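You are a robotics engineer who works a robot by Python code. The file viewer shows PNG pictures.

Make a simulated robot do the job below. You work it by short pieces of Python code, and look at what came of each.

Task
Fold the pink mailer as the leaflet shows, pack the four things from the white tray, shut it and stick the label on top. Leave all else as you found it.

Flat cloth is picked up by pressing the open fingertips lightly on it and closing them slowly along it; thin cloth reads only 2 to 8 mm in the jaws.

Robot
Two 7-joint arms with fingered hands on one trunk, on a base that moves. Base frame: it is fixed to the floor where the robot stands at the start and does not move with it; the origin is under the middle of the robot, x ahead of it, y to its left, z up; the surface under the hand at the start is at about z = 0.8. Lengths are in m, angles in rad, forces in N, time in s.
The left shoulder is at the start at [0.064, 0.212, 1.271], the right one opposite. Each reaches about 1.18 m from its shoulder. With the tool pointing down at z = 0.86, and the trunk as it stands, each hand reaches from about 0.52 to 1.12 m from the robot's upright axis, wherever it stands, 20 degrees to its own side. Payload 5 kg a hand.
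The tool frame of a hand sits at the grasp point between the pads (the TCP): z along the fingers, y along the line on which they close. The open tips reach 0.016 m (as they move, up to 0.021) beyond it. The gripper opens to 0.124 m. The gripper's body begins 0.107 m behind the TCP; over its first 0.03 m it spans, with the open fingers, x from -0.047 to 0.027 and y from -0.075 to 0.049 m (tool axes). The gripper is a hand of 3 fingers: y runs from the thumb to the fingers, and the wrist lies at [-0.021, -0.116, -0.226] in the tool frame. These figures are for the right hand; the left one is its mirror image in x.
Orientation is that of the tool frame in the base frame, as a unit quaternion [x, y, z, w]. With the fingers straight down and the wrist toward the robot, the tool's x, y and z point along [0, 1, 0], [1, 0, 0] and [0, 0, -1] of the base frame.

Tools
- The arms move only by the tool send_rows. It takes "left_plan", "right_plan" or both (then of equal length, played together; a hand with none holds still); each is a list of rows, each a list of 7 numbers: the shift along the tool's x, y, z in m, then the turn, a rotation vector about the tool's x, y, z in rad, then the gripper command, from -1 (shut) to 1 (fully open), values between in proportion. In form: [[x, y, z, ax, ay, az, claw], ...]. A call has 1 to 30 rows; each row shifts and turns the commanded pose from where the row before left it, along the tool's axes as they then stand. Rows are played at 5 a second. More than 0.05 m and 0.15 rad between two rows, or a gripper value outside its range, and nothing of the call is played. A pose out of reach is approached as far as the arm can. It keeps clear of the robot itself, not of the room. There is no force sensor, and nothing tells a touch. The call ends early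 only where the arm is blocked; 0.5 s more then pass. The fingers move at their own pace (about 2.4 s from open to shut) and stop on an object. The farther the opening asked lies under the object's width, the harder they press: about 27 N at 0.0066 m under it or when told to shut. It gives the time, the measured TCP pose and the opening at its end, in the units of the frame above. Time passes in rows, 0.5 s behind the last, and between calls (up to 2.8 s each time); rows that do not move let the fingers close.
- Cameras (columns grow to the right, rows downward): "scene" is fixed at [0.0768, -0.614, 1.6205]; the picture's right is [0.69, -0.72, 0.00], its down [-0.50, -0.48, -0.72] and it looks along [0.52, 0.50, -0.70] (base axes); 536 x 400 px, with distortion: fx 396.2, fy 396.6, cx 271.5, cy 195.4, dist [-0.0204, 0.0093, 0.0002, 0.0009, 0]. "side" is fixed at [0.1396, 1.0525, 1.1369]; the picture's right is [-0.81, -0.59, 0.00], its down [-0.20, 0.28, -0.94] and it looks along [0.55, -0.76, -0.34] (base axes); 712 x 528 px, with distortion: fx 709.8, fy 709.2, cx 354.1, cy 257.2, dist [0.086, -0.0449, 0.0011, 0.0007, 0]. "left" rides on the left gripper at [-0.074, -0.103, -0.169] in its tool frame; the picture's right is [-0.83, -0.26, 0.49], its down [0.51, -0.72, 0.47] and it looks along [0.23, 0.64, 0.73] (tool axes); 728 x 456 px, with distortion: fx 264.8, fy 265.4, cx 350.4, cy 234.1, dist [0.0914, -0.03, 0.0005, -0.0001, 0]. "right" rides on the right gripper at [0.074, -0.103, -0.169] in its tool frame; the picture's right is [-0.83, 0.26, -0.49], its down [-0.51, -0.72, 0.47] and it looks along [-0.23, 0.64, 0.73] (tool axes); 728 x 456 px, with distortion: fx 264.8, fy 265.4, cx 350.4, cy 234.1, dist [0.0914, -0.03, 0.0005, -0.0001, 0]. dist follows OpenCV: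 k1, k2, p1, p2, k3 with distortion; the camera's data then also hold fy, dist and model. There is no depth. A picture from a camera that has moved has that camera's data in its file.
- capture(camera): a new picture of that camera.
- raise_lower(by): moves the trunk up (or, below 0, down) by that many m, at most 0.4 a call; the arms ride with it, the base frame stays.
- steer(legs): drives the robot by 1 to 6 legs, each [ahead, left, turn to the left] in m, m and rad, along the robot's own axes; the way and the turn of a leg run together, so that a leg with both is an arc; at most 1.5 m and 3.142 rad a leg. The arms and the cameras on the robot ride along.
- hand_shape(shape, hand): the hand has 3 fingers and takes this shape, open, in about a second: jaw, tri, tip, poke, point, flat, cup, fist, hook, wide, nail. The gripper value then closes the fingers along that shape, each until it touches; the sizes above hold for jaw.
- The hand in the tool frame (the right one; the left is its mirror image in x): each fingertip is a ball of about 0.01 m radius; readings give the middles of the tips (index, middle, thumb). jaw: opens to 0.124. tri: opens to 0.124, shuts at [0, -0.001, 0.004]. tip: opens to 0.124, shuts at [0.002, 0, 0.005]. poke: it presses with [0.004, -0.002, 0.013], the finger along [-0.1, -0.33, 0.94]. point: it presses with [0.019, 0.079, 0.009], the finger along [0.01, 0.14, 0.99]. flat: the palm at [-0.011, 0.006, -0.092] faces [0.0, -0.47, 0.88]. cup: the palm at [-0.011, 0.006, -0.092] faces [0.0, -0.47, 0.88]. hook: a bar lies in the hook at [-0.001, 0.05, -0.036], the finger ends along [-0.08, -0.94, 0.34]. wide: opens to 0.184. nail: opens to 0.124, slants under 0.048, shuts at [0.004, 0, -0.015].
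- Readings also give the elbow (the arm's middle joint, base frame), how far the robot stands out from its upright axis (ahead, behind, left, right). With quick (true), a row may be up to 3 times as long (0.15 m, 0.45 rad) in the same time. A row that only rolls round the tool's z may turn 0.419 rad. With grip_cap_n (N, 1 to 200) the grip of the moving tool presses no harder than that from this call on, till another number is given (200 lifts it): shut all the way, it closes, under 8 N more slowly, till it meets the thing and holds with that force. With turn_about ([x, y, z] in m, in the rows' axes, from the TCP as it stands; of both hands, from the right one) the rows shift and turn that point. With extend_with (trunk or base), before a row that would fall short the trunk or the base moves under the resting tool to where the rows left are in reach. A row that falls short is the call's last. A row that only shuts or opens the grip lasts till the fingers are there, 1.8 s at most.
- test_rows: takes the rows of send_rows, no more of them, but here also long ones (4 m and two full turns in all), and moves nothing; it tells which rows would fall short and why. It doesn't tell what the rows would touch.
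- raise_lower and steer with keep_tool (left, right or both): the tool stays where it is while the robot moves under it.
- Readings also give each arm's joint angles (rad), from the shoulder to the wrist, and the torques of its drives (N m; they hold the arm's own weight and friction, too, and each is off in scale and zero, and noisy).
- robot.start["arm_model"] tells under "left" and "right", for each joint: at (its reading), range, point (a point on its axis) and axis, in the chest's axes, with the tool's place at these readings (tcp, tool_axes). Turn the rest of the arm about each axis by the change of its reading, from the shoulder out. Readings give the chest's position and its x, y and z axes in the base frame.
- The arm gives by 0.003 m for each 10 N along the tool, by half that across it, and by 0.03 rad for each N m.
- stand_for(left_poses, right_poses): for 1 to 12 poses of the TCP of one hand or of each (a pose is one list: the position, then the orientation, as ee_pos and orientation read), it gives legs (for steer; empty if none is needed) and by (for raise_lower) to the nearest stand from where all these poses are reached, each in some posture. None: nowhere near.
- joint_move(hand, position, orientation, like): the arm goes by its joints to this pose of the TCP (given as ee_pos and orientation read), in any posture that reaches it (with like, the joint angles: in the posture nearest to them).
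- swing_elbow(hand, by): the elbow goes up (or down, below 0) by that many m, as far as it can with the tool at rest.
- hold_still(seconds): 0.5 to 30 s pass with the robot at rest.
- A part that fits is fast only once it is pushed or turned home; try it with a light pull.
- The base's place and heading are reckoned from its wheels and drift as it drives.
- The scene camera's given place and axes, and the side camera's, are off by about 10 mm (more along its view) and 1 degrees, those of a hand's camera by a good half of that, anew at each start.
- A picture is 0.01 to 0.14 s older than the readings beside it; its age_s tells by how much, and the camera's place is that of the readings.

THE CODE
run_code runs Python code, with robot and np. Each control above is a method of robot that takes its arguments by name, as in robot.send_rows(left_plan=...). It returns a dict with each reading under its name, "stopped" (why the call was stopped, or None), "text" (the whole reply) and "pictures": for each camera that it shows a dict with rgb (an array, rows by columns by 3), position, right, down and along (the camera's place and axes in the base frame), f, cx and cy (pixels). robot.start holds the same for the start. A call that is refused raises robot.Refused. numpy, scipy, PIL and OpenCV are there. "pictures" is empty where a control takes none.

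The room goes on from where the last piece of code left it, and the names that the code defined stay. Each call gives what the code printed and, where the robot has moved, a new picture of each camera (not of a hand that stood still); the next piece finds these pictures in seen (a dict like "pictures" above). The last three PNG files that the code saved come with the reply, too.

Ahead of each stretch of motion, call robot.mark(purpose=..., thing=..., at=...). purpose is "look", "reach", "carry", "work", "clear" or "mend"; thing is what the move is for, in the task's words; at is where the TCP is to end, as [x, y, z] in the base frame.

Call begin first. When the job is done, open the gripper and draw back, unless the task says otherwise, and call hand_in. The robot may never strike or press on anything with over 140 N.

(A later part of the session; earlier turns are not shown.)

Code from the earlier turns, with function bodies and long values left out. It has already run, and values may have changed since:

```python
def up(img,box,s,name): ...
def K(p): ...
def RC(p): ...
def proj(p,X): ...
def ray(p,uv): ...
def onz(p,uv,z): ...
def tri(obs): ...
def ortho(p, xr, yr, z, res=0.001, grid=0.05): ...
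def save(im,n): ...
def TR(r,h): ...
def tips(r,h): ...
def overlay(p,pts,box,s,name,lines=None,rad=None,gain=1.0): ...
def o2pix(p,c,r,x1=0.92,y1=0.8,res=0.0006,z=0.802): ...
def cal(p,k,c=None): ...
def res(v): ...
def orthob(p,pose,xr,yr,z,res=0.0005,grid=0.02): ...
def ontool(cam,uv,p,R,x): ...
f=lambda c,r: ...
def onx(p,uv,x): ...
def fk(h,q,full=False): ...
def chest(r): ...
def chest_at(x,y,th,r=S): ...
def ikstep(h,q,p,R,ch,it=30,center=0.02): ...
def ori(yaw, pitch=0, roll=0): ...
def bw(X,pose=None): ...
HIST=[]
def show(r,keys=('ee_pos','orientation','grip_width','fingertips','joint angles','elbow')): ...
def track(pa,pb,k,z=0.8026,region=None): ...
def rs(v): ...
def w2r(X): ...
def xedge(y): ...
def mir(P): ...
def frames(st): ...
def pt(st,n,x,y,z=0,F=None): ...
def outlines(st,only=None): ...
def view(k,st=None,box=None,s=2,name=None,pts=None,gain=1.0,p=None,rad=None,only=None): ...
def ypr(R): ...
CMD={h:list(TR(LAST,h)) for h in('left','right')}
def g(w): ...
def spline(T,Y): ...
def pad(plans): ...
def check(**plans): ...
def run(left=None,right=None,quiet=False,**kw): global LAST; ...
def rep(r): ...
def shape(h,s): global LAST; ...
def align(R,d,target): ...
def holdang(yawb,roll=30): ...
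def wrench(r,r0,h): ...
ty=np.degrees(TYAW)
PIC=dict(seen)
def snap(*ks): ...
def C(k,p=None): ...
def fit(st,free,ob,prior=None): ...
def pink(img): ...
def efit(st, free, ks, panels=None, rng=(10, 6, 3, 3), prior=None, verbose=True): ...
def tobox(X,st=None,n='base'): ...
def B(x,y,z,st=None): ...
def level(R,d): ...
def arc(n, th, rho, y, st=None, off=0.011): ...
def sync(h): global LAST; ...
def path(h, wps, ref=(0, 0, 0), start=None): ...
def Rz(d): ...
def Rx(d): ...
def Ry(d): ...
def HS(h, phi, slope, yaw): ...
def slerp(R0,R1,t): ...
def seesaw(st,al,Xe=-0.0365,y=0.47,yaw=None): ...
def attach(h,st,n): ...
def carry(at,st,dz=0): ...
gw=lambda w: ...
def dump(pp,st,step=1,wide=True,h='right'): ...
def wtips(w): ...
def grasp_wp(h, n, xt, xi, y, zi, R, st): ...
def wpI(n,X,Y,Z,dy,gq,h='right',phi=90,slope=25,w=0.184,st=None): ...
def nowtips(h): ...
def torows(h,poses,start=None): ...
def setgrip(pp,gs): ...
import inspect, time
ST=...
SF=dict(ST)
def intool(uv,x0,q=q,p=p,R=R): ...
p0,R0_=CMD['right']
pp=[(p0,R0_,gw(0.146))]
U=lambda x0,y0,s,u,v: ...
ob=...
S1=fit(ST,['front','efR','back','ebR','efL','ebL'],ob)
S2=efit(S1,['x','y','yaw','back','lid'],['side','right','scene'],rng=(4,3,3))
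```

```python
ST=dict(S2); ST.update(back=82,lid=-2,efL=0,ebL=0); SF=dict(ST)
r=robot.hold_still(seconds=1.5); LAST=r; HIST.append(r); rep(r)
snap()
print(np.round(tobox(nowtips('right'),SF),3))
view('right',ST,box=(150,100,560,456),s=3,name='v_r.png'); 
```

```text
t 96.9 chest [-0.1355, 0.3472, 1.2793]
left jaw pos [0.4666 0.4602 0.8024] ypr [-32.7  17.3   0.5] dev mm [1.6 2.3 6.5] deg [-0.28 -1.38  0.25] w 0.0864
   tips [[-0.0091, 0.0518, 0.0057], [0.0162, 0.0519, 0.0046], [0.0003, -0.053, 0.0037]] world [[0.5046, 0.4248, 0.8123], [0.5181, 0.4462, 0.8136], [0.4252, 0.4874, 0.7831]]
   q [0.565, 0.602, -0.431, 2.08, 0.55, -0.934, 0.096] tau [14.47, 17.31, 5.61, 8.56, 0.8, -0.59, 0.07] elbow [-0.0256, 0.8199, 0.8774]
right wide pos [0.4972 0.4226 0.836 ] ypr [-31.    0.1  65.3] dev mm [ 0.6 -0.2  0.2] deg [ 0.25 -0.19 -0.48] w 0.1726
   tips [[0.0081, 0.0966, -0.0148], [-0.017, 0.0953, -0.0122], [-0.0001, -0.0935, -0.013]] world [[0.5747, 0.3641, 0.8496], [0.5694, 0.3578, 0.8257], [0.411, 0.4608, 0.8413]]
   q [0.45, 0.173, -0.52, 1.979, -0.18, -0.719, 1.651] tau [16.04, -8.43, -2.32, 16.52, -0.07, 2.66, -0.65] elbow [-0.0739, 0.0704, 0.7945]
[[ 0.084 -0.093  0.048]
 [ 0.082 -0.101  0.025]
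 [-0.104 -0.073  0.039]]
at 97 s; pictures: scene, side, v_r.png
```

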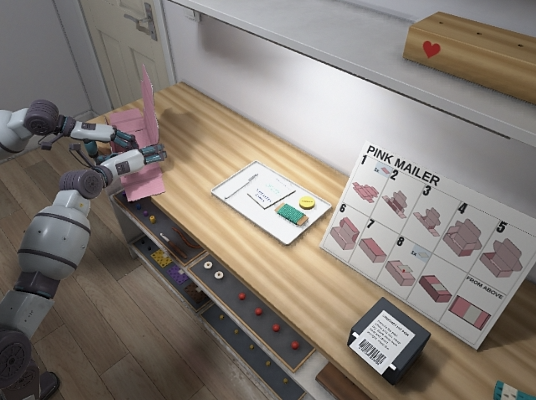

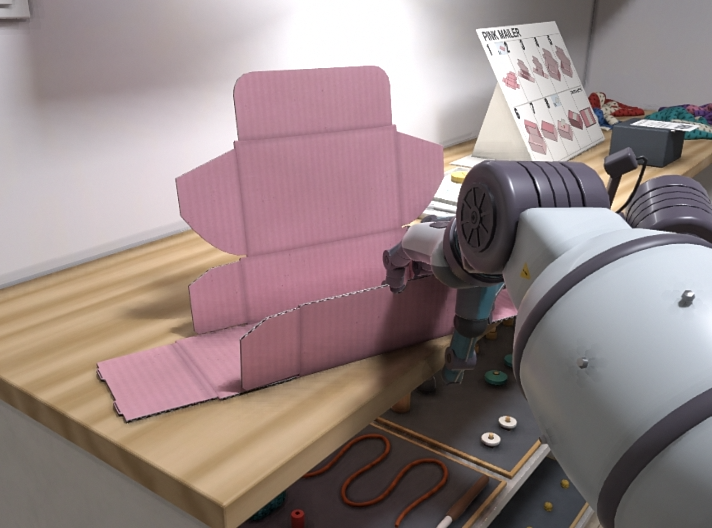

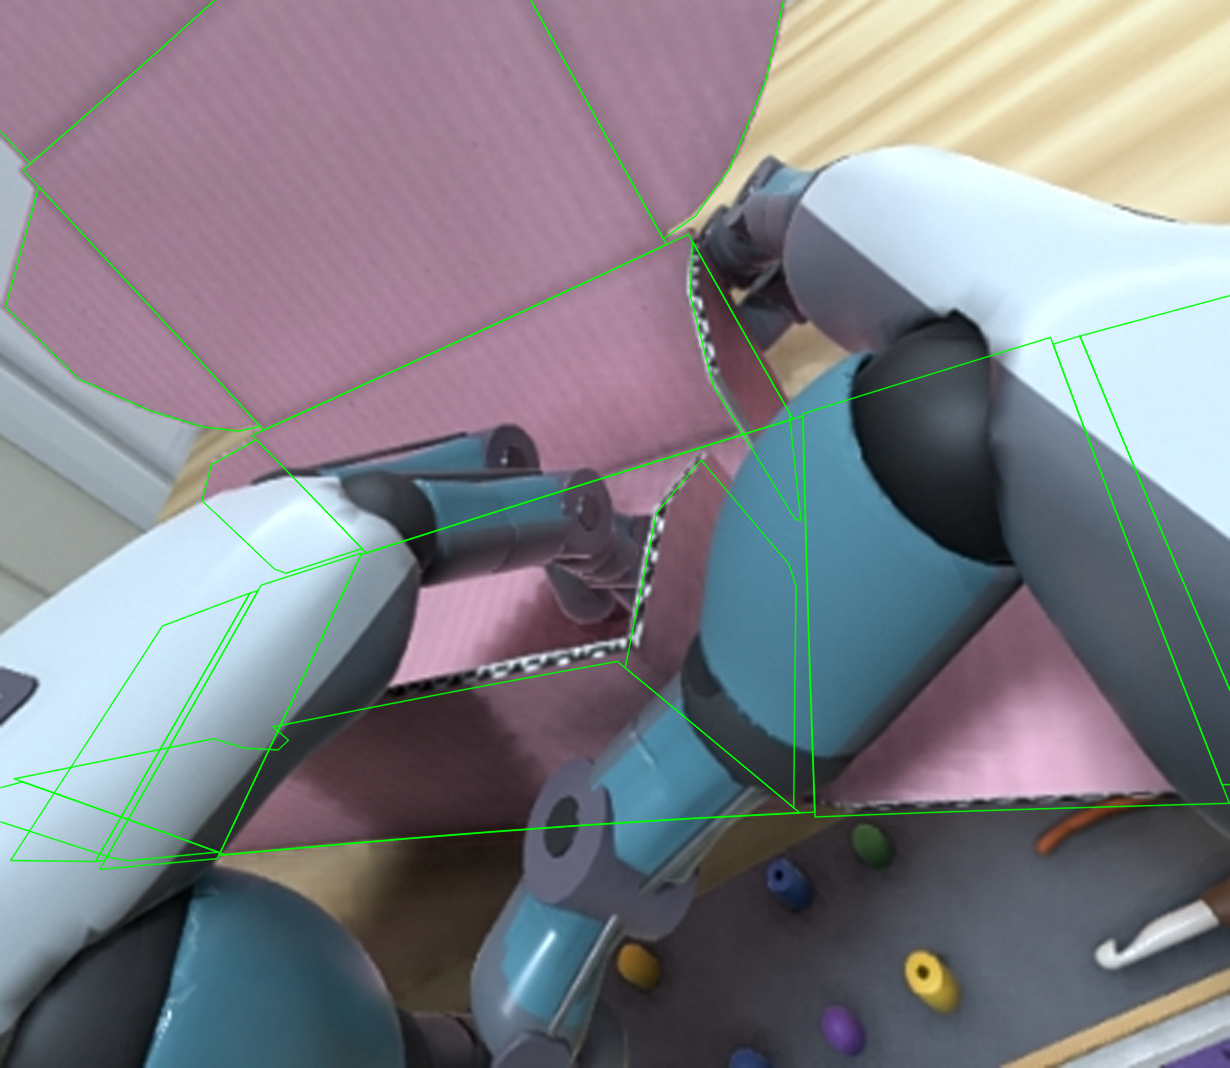

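```python
p0,R0_=CMD['right']
r=run(right=[(p0,R0_,gw(0.178))],quiet=True); print(r['time'],r['right_grip_width'],r['right_fingertips'])
r=run(right=[(p0,R0_,gw(0.140))],quiet=True); print(r['time'],r['right_grip_width'],r['right_fingertips'])
snap()
print(np.round(tobox(nowtips('right'),SF),3))
view('right',ST,box=(150,100,560,456),s=3,name='v_r.png'); 
```

```text
98.2 0.1774 [[0.0076, 0.1006, -0.018], [-0.016, 0.0974, -0.0135], [-0.0006, -0.0958, -0.0149]]
98.9 0.1706 [[0.0076, 0.1006, -0.018], [-0.0154, 0.0876, -0.0028], [0.0001, -0.0986, -0.0164]]
[[ 0.087 -0.097  0.05 ]
 [ 0.075 -0.092  0.022]
 [-0.111 -0.075  0.042]]
at 99 s; pictures: scene, side, v_r.png
```

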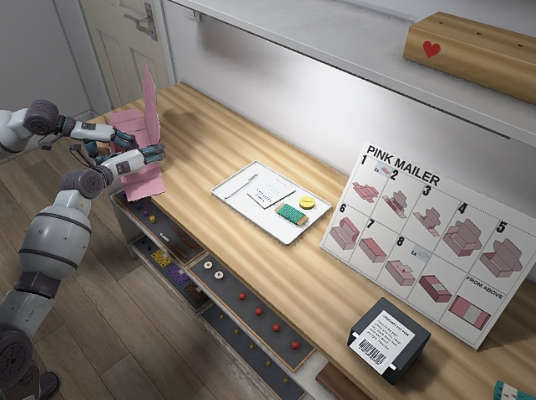

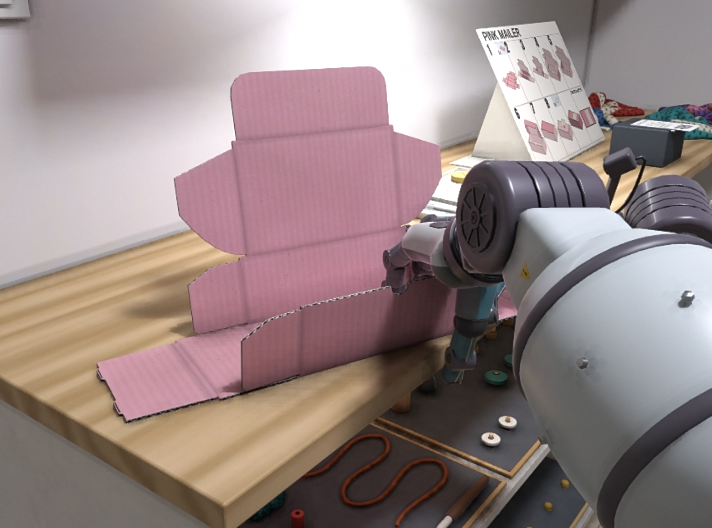

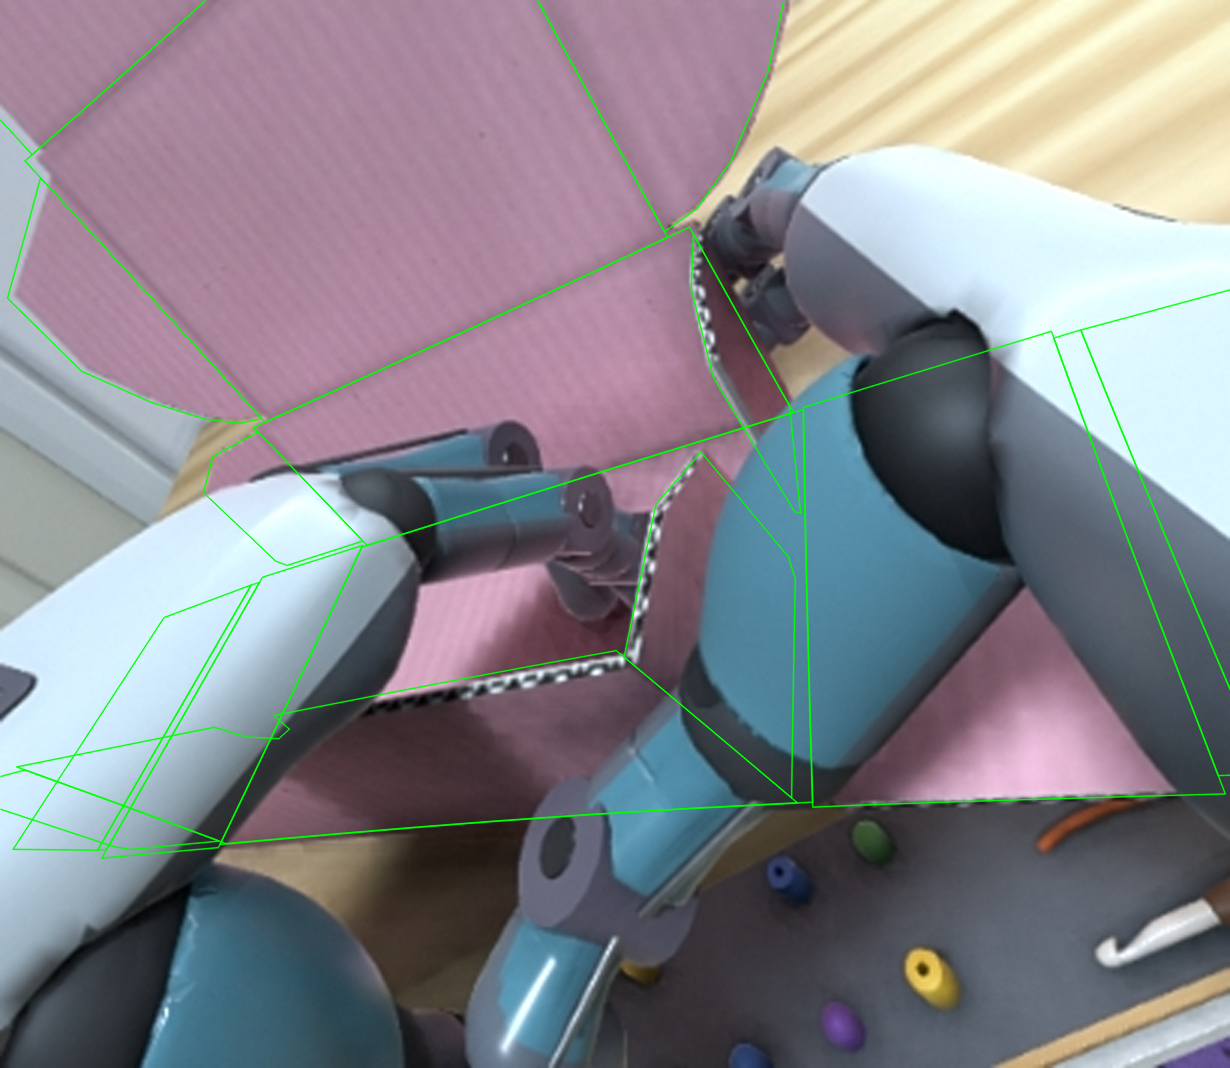

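```python
for i in range(2):
    r=robot.hold_still(seconds=1.0); LAST=r; HIST.append(r); print(r['time'],r['right_grip_width'],r['right_fingertips'])
snap()
print(np.round(tobox(nowtips('right'),SF),3))
view('right',ST,box=(150,100,560,456),s=3,name='v_r.png'); 
```

```text
99.9 0.15 [[0.0076, 0.0788, -0.0061], [-0.016, 0.076, -0.0012], [-0.0015, -0.0654, 0.0008]]
101.0 0.1417 [[0.0081, 0.0837, -0.0036], [-0.0163, 0.0763, 0.0026], [-0.0008, -0.0752, -0.0019]]
[[ 0.073 -0.082  0.045]
 [ 0.065 -0.084  0.02 ]
 [-0.09  -0.064  0.036]]
at 101 s; pictures: scene, right, side, v_r.png
```

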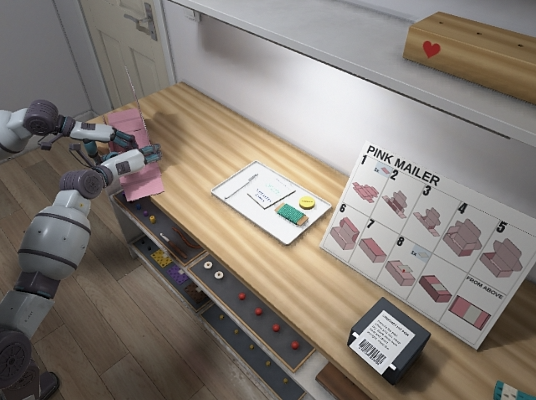

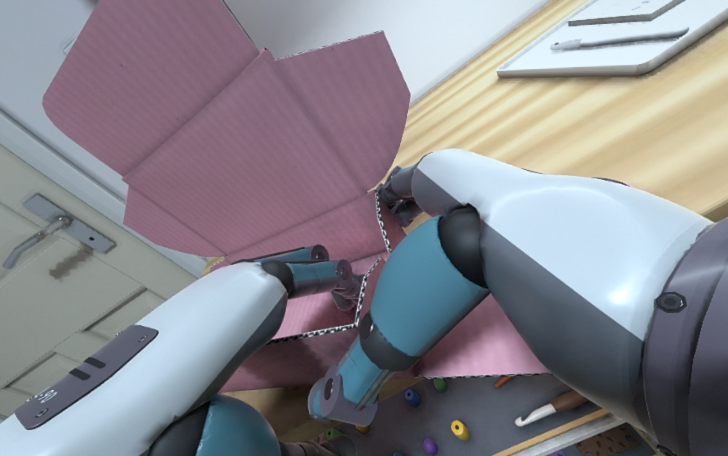

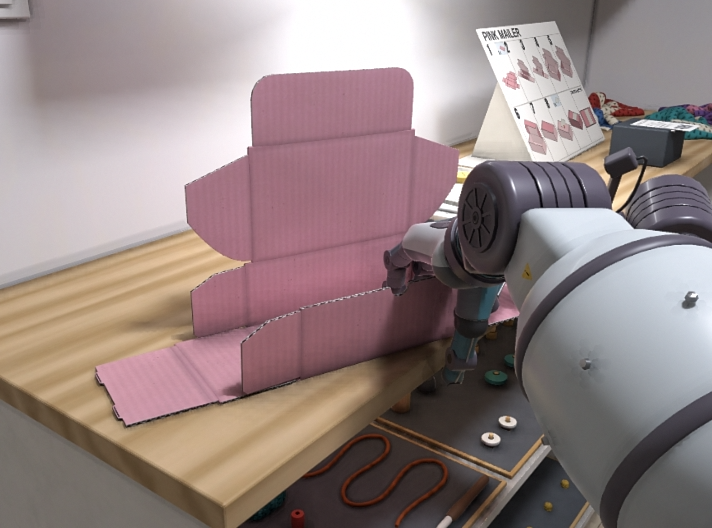

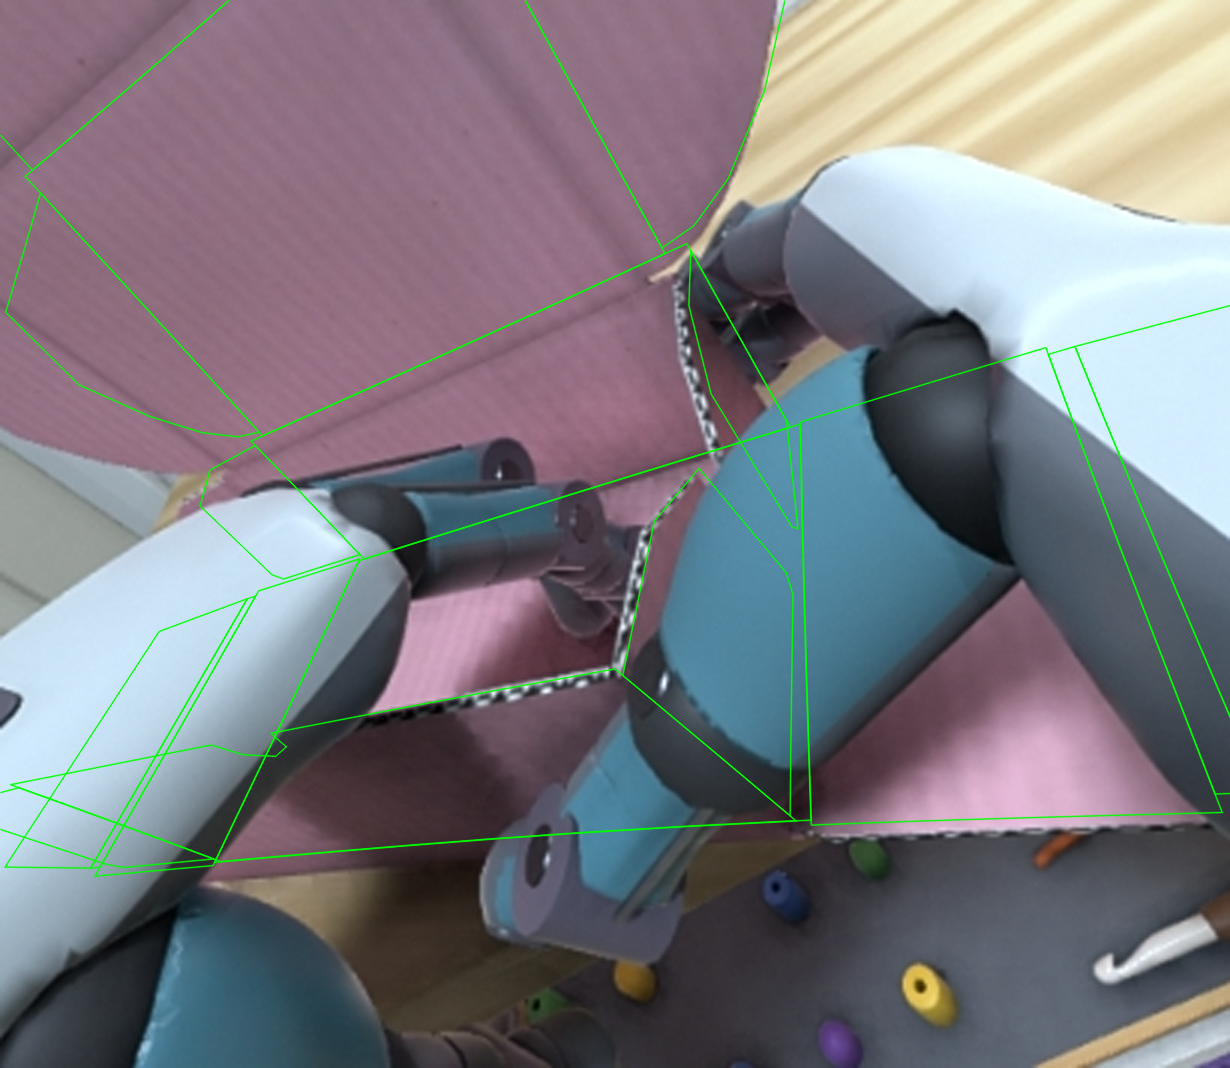

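```python
S1=dict(ST); S1.update(back=92,lid=0,front=90)
S2=efit(S1,['x','y','yaw','back','lid','front','tilt','z'],['side','right','scene','left'])
ST=S2
rep(LAST)
print(np.round(tobox(nowtips('right'),ST),3),np.round(tobox(nowtips('left'),ST),3))
view('right',ST,box=(150,100,560,456),s=3,name='v_r.png'); view('left',ST,box=(150,0,650,400),s=3,name='v_l.png'); view('side',ST,box=(60,40,560,460),s=3,name='v_s.png');
```

```text
{'x': 0.5326, 'y': 0.4884, 'yaw': -23.2555, 'back': 92.9982, 'lid': -1.1436, 'front': 102.2305, 'tilt': -0.1011, 'z': 0.0001} n 903 med 0.57 {'si:base': 29, 'si:front': 29, 'si:lid': 3, 'si:tuck': 47, 'si:ebL': 16, 'si:dustL': 25, 'si:sideL': 15, 'si:spineL': 2, 'si:innerL': 40, 'si:dustR': 29, 'si:sideR': 6, 'ri:base': 23, 'ri:front': 22, 'ri:back': 4, 'ri:lid': 4, 'ri:tuck': 29, 'ri:ebL': 2, 'ri:dustL': 28, 'ri:ebR': 1, 'ri:dustR': 28, 'ri:sideR': 10, 'sc:base': 29, 'sc:front': 27, 'sc:back': 65, 'sc:lid': 57, 'sc:tuck': 3, 'sc:ebL': 36, 'sc:efL': 23, 'sc:dustL': 6, 'sc:sideL': 17, 'sc:spineL': 2, 'sc:innerL': 40, 'sc:dustR': 48, 'sc:sideR': 22, 'sc:spineR': 2, 'sc:innerR': 32, 'le:base': 18, 'le:front': 17, 'le:back': 1, 'le:sideL': 3, 'le:ebR': 12, 'le:dustR': 15, 'le:sideR': 12, 'le:innerR': 24}
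t 101.0 chest [-0.1359, 0.347, 1.2793]
left jaw pos [0.4651 0.4607 0.8029] ypr [-32.6  17.5   0.4] dev mm [0.1 2.8 7. ] deg [-0.5  -1.49  0.39] w 0.0864
   tips [[-0.0091, 0.0518, 0.0057], [0.0148, 0.0522, 0.0048], [0.0003, -0.053, 0.0037]] world [[0.5032, 0.4254, 0.813], [0.5162, 0.4455, 0.8141], [0.4237, 0.4877, 0.7834]]
   q [0.564, 0.602, -0.429, 2.082, 0.546, -0.934, 0.098] tau [14.57, 16.94, 4.56, 7.27, 0.94, -0.36, -0.03] elbow [-0.0261, 0.8202, 0.8775]
right wide pos [0.4983 0.4197 0.8365] ypr [-30.4   1.1  65.3] dev mm [ 1.7 -3.1  0.7] deg [ 0.01 -0.55 -0.76] w 0.1417
   tips [[0.0081, 0.0837, -0.0036], [-0.0163, 0.0763, 0.0026], [-0.0008, -0.0752, -0.0019]] world [[0.5697, 0.3762, 0.846], [0.5612, 0.3761, 0.8212], [0.433, 0.4571, 0.836]]
   q [0.45, 0.173, -0.517, 1.979, -0.187, -0.717, 1.649] tau [14.09, -8.27, -4.82, 14.49, 0.97, 2.36, -0.85] elbow [-0.0716, 0.0703, 0.7973]
[[ 0.076 -0.085  0.045]
 [ 0.069 -0.087  0.02 ]
 [-0.087 -0.066  0.035]] [[-0.001 -0.072  0.004]
 [ 0.004 -0.048  0.004]
 [-0.099 -0.045 -0.025]]
at 101 s; pictures: scene, side, v_r.png, v_l.png, v_s.png
```

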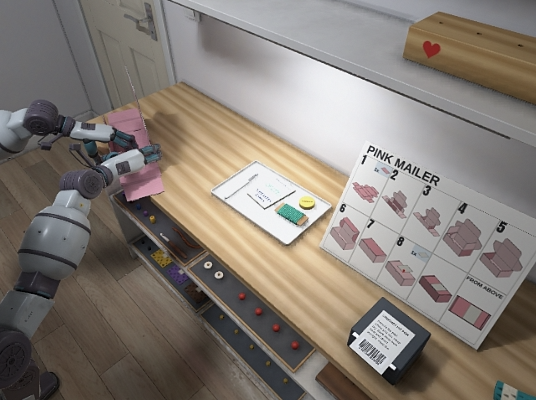

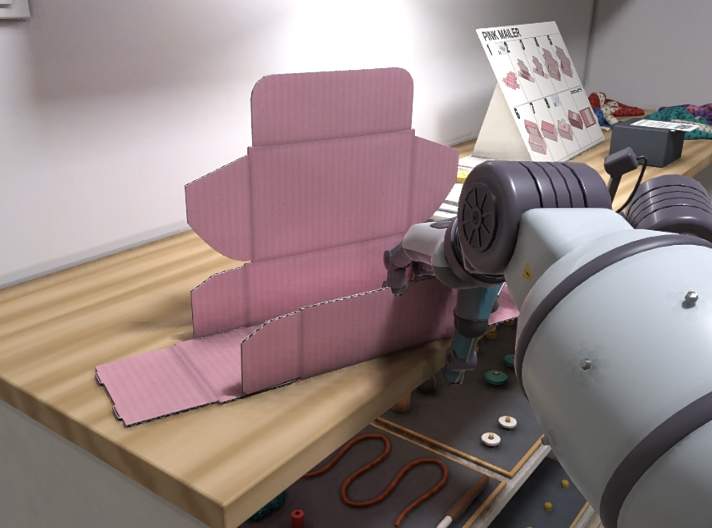

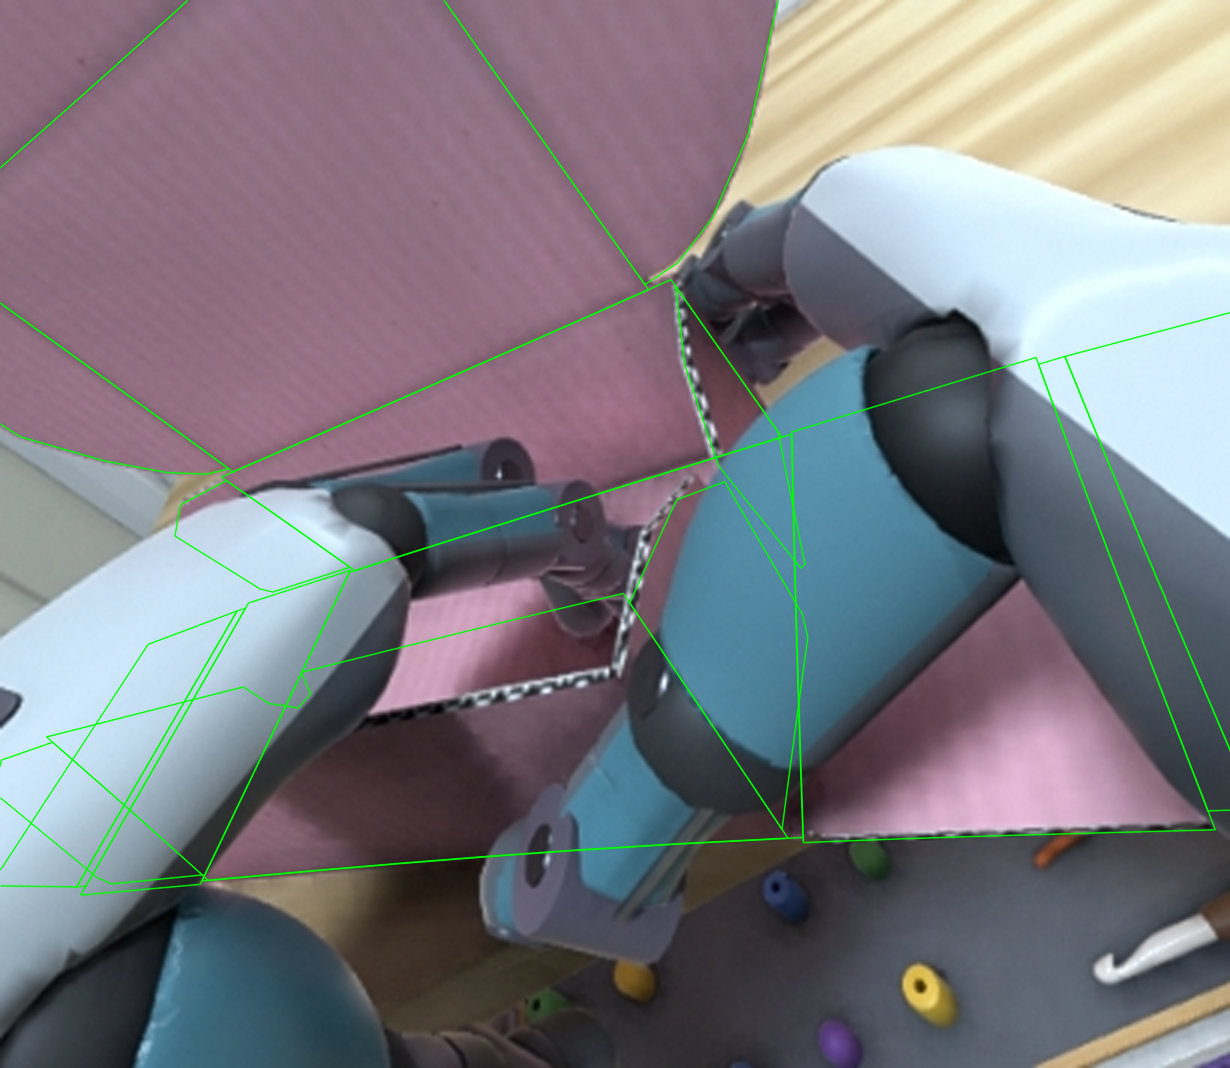

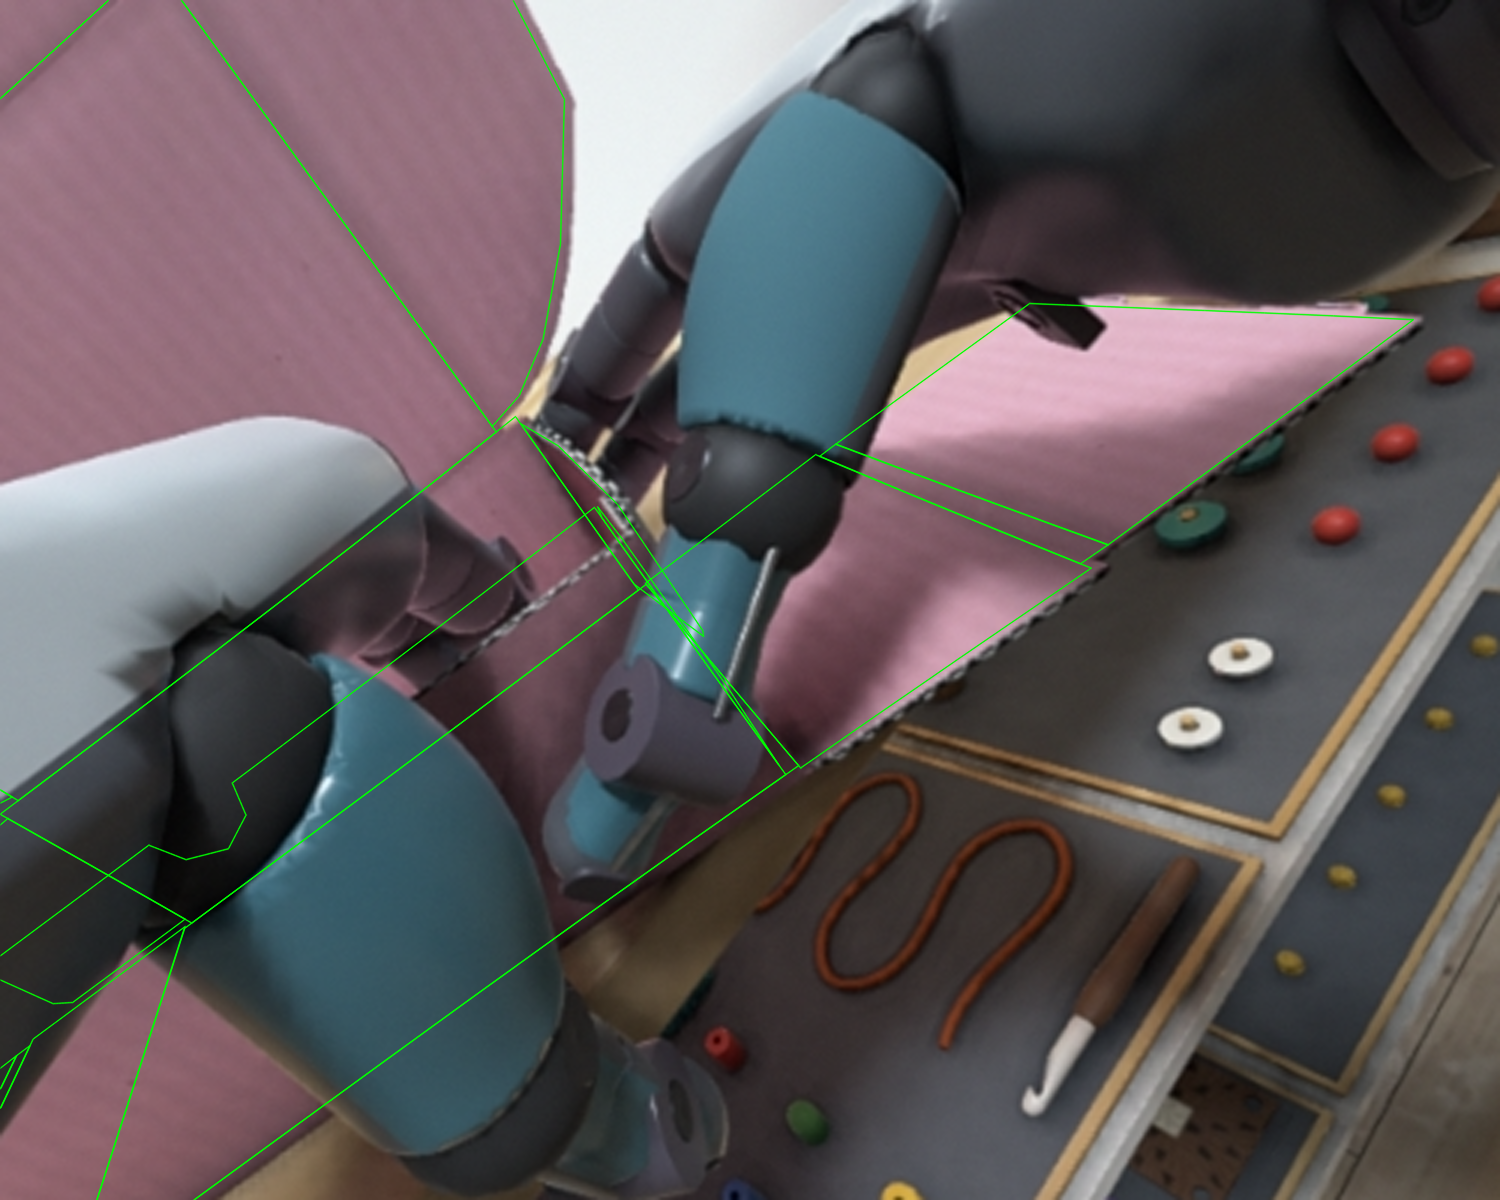

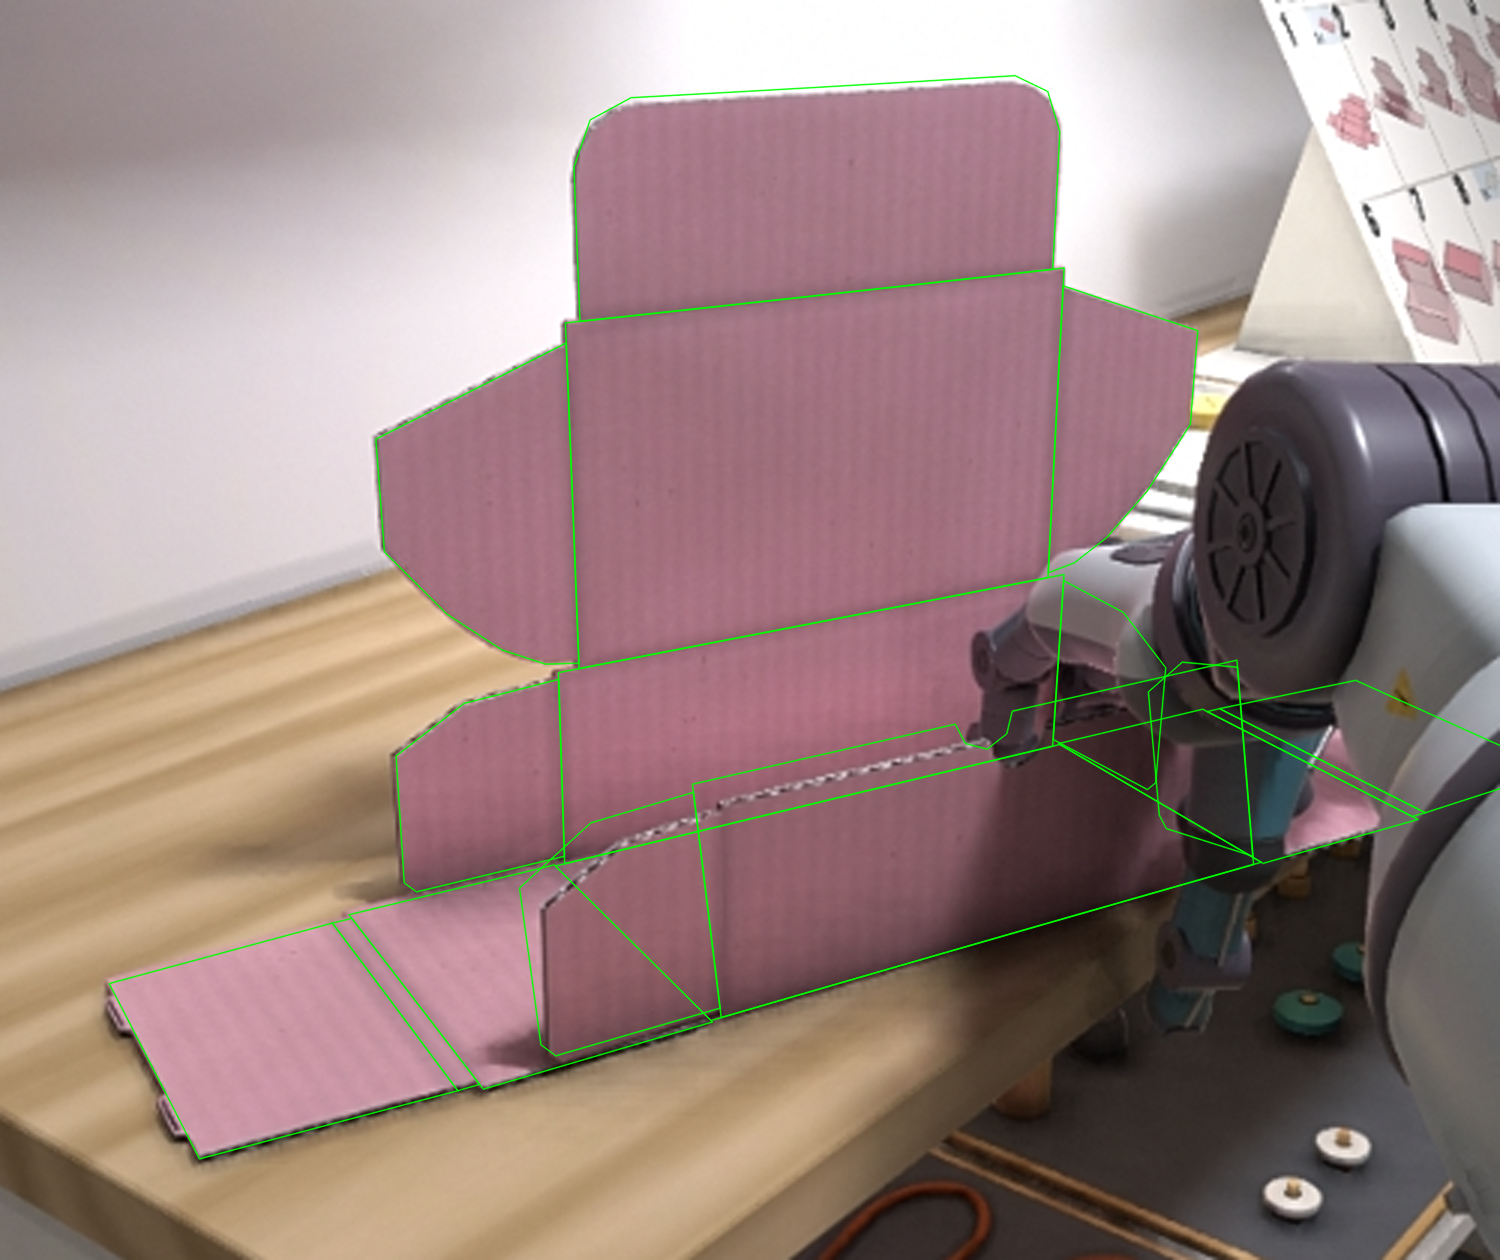

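```python
ST.update(front=90,tilt=0,z=0)
ob=[('right','front',-0.135,-0.1045,U(150,100,3,619,672)),('left','front',-0.135,-0.1045,U(150,0,3,632,533)),('side','front',-0.135,0.1045,U(60,40,3,719,803)),
    ('side','efL',-0.1165,0.162,U(60,40,3,544,908)),('right','efR',-0.1165,-0.162,U(150,100,3,692,481)),('right','ebR',0.1165,-0.162,U(150,100,3,718,458))]
ST=fit(ST,['front','efR','ebR','efL'],ob); SF=dict(ST); print(ST)
for h in('left','right'):
    m=robot.start['arm_model'][h]
    print(h,[ (j['range']) for j in (m['joints'] if isinstance(m,dict) and 'joints' in m else [])] or m)
print(xedge(0.38),ty)
```

```text
{'front': 88.31, 'efR': 86.3527, 'ebR': 82.0476, 'efL': -4.886} res [-4.8, 0.8, -6.9, -2.6, -0.4, -1.0, -0.4, 0.4, -0.0, -0.2, 0.4, 2.3]
{'x': 0.532564102163194, 'y': 0.48843862528931714, 'yaw': -23.255543545699833, 'front': 88.30999388244855, 'back': 92.9982167991454, 'ebR': 82.04763695296424, 'lid': -1.1436192159478364, 'efR': 86.35272930124506, 'efL': -4.8859858701374215, 'ebL': 0, 'tilt': 0, 'z': 0}
left {'at': [0.12252, 0.92555, 0.84631, 1.85755, 1.1685, -1.48807, -0.20752], 'range': [[-1.15192, 2.96706], [-0.40143, 2.56563], [-2.56563, 2.56563], [0.03491, 2.51327], [-2.86234, 2.86234], [-2.00713, 2.00713], [-3.00197, 3.00197]], 'point': [[0.02, 0.128, 0.0], [0.02, 0.2117, 0.0], [0.0305, 0.3264, -0.0857], [0.0762, 0.6101, -0.2613], [0.1609, 0.6713, -0.1597], [0.3231, 0.7332, 0.0854], [0.3713, 0.7332, 0.059]], 'axis': [[0.0, -1.0, 0.0], [0.9925, 0.0, 0.1223], [-0.0736, -0.7989, 0.5969], [0.808, -0.3986, -0.4339], [-0.5399, -0.206, -0.8161], [0.0992, -0.9784, 0.1814], [-0.8776, -0.0002, 0.4794]], 'slides': [False, False, False, False, False, False, False], 'tcp': [0.5216, 0.7118, -0.0723], 'tool_axes': [[-0.0005, 1.0, -0.0006], [0.911, 0.0007, 0.4124], [0.4124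, -0.0003, -0.911]]}
right {'at': [1.07914, 0.08779, -0.74299, 2.06228, 0.07749, -2.00748, 0.7772], 'range': [[-1.15192, 2.96706], [-0.40143, 2.56563], [-2.56563, 2.56563], [0.03491, 2.51327], [-2.86234, 2.86234], [-2.00713, 2.00713], [-3.00197, 3.00197]], 'point': [[0.02, -0.1279, 0.0], [0.02, -0.2117, 0.0], [0.146, -0.2243, -0.0675], [0.4545, -0.2295, -0.2027], [0.4803, -0.1311, -0.0983], [0.4618, 0.0598, 0.1329], [0.51, 0.0598, 0.1065]], 'axis': [[0.0, -1.0, 0.0], [-0.472, 0.0, -0.8816], [0.8782, -0.0877, -0.4702], [0.2624, -0.7336, 0.6269], [-0.0618, 0.6355, 0.7696], [0.3361, -0.7128, 0.6156], [0.8777, 0.0, -0.4792]], 'slides': [False, False, False, False, False, False, False], 'tcp': [0.6603, 0.0811, -0.0248], 'tool_axes': [[-0.0001, 1.0, -0.0001], [0.9109, 0.0001, 0.4126], [0.4126, -0.0001, -0.9109]]}
0.44450216259709807 -1.034568705972857
at 101 s; pictures: none, as the robot has not moved
```

```python
ims=[robot.capture(camera='scene')['pictures']['scene']['rgb'].astype(float) for i in range(6)]
m=np.mean(ims,0).astype(np.uint8)
up(m,(315,135,536,355),6,'v_leaf.png')
ims=[robot.capture(camera='side')['pictures']['side']['rgb'].astype(float) for i in range(6)]
m=np.mean(ims,0).astype(np.uint8)
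up(m,(470,15,610,165),8,'v_leaf2.png')
```

```text
at 101 s; pictures: v_leaf.png, v_leaf2.png
```

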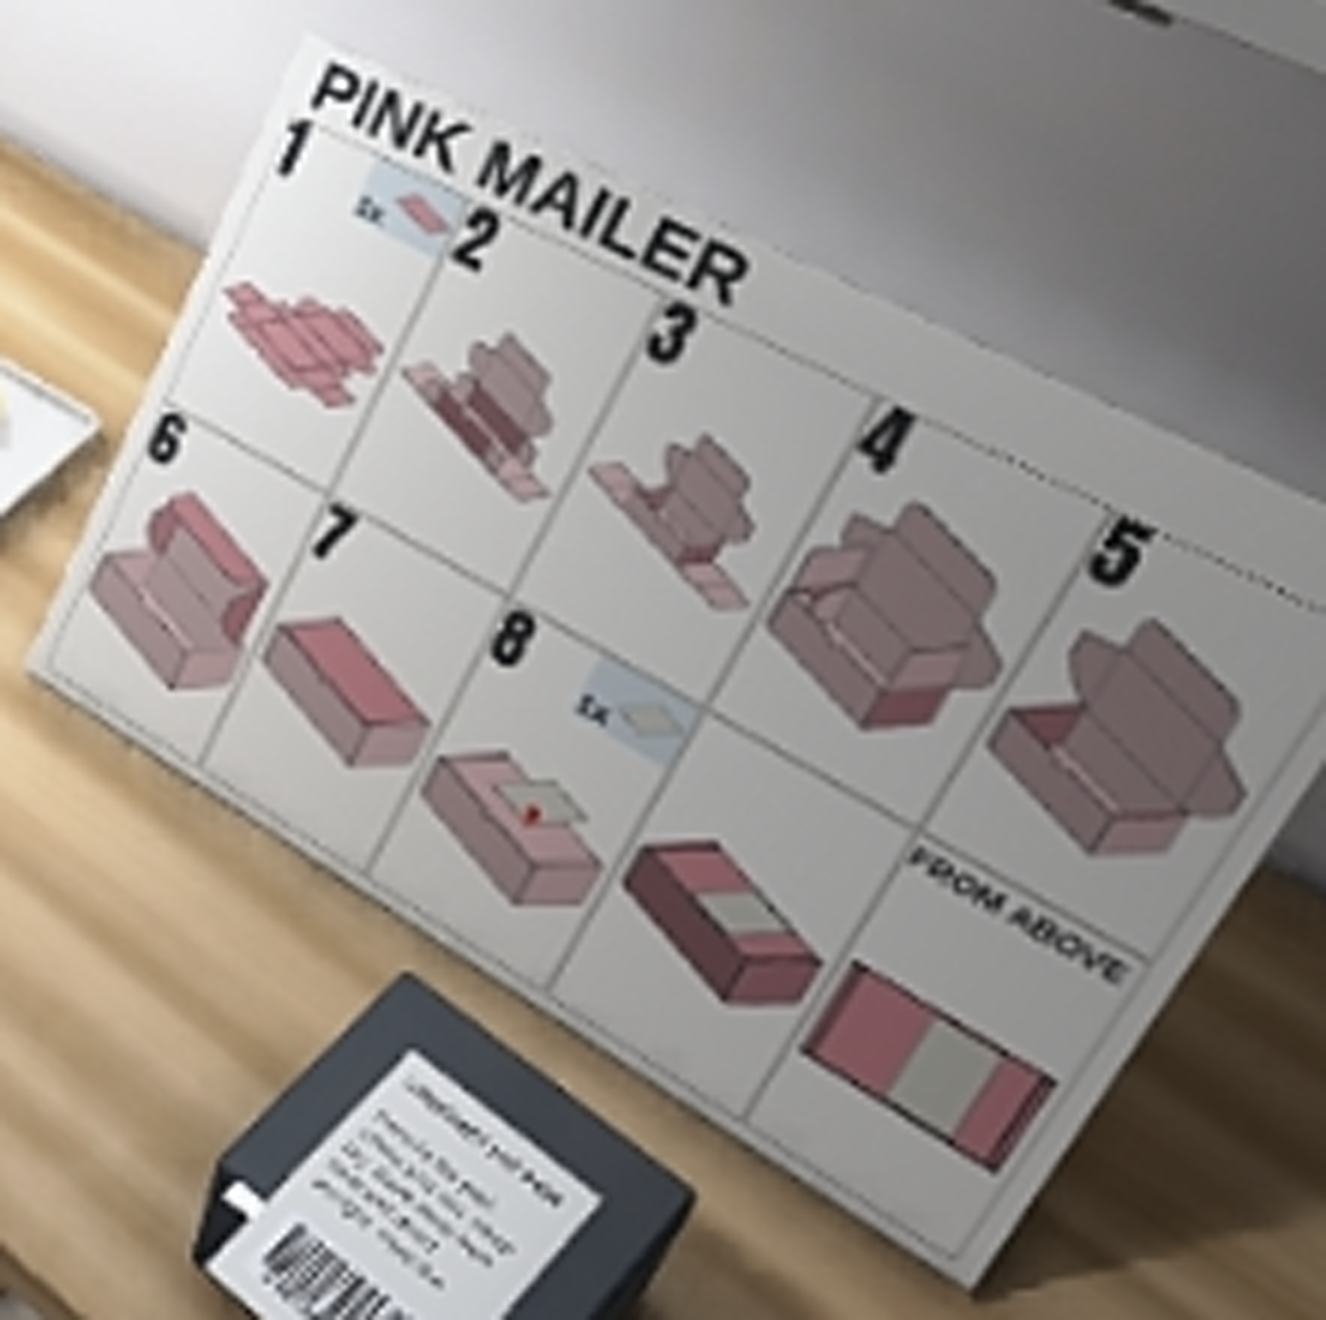

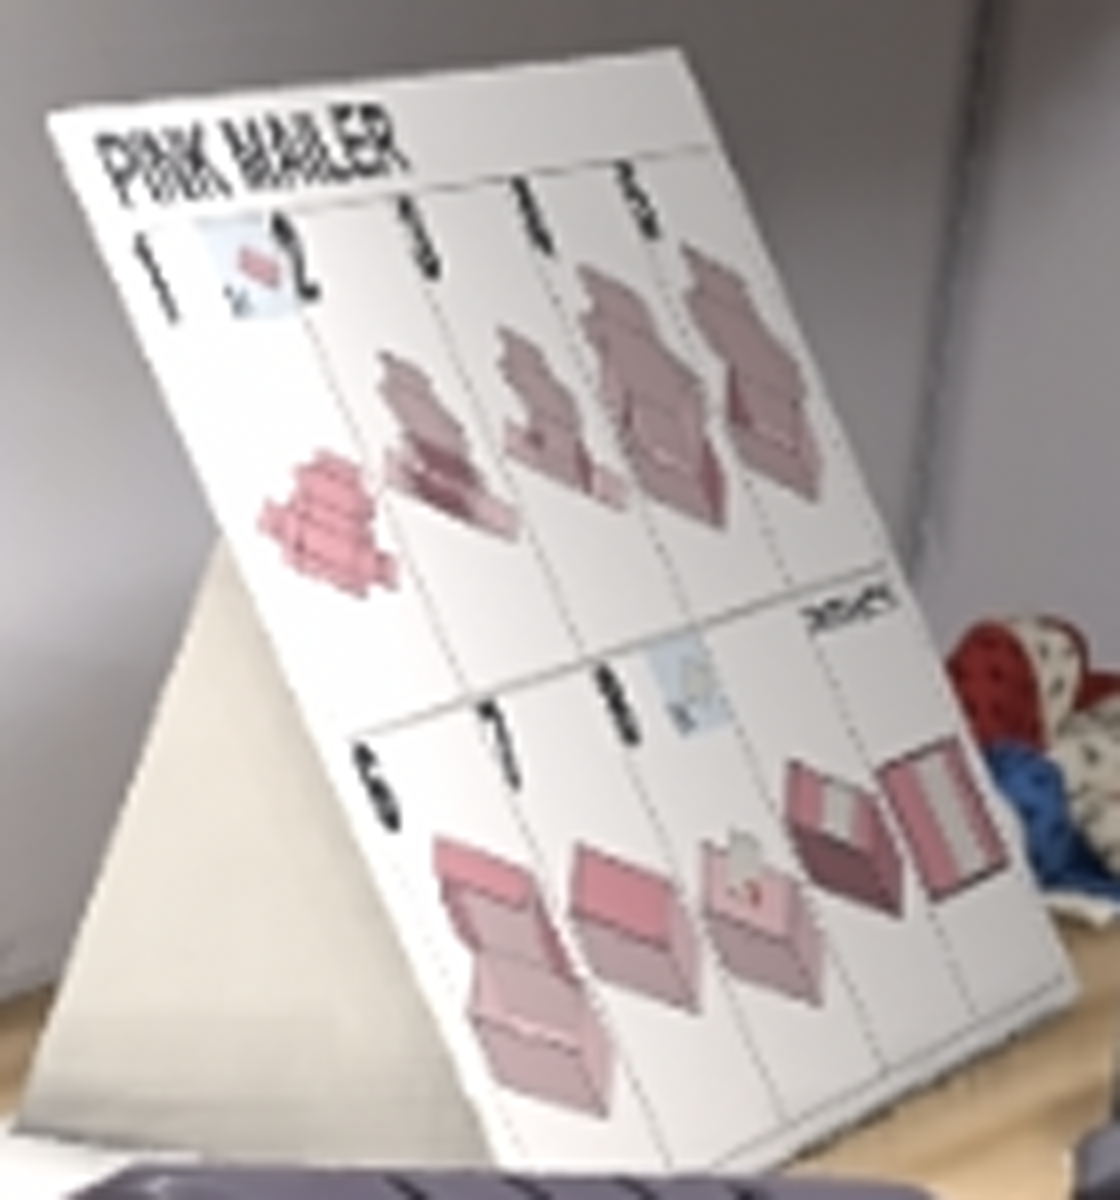

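```python
up(PIC['right']['rgb'],(60,220,400,456),4,'v_r.png')
for i,r in enumerate(HIST):
    print(i,r['time'],r['left_shape'],r['left_grip_width'],r['right_shape'],r['right_grip_width'],list(r['pictures'].keys()))
```

```text
0 8.7 jaw 0.1239 jaw 0.1237 []
1 9.6 jaw 0.1239 flat 0.1189 []
2 13.7 jaw 0.1239 flat 0.0 []
3 15.0 jaw 0.1238 flat 0.0 []
4 17.3 jaw 0.113 flat 0.0 []
5 29.1 jaw 0.1173 flat 0.0 []
6 33.7 jaw 0.1183 flat 0.0 []
7 36.2 jaw 0.1144 flat 0.0 []
8 39.0 jaw 0.1172 flat 0.0 []
9 40.4 jaw 0.1156 flat 0.1189 []
10 44.3 jaw 0.1129 flat 0.0 []
11 46.8 jaw 0.1172 flat 0.0 []
12 51.7 jaw 0.0 flat 0.0 []
13 52.6 jaw 0.0 wide 0.1528 []
14 56.7 jaw 0.0 wide 0.1166 []
15 60.4 jaw 0.0 wide 0.1158 []
16 65.5 jaw 0.0897 wide 0.1157 []
17 68.4 jaw 0.0865 wide 0.1156 []
18 72.6 jaw 0.087 wide 0.1835 []
19 78.7 jaw 0.0874 wide 0.1025 []
20 82.9 jaw 0.0866 wide 0.1266 []
21 87.1 jaw 0.0865 wide 0.1763 []
22 89.8 jaw 0.0874 wide 0.1816 []
23 91.7 jaw 0.0856 wide 0.1838 []
24 93.4 jaw 0.0863 wide 0.1784 []
25 95.1 jaw 0.0863 wide 0.1742 []
26 95.4 jaw 0.0863 wide 0.1741 []
27 96.9 jaw 0.0864 wide 0.1726 []
28 98.2 jaw 0.0862 wide 0.1774 []
29 98.9 jaw 0.0865 wide 0.1706 []
30 99.9 jaw 0.0858 wide 0.15 []
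31 101.0 jaw 0.0864 wide 0.1417 []
at 101 s; pictures: v_r.png
```

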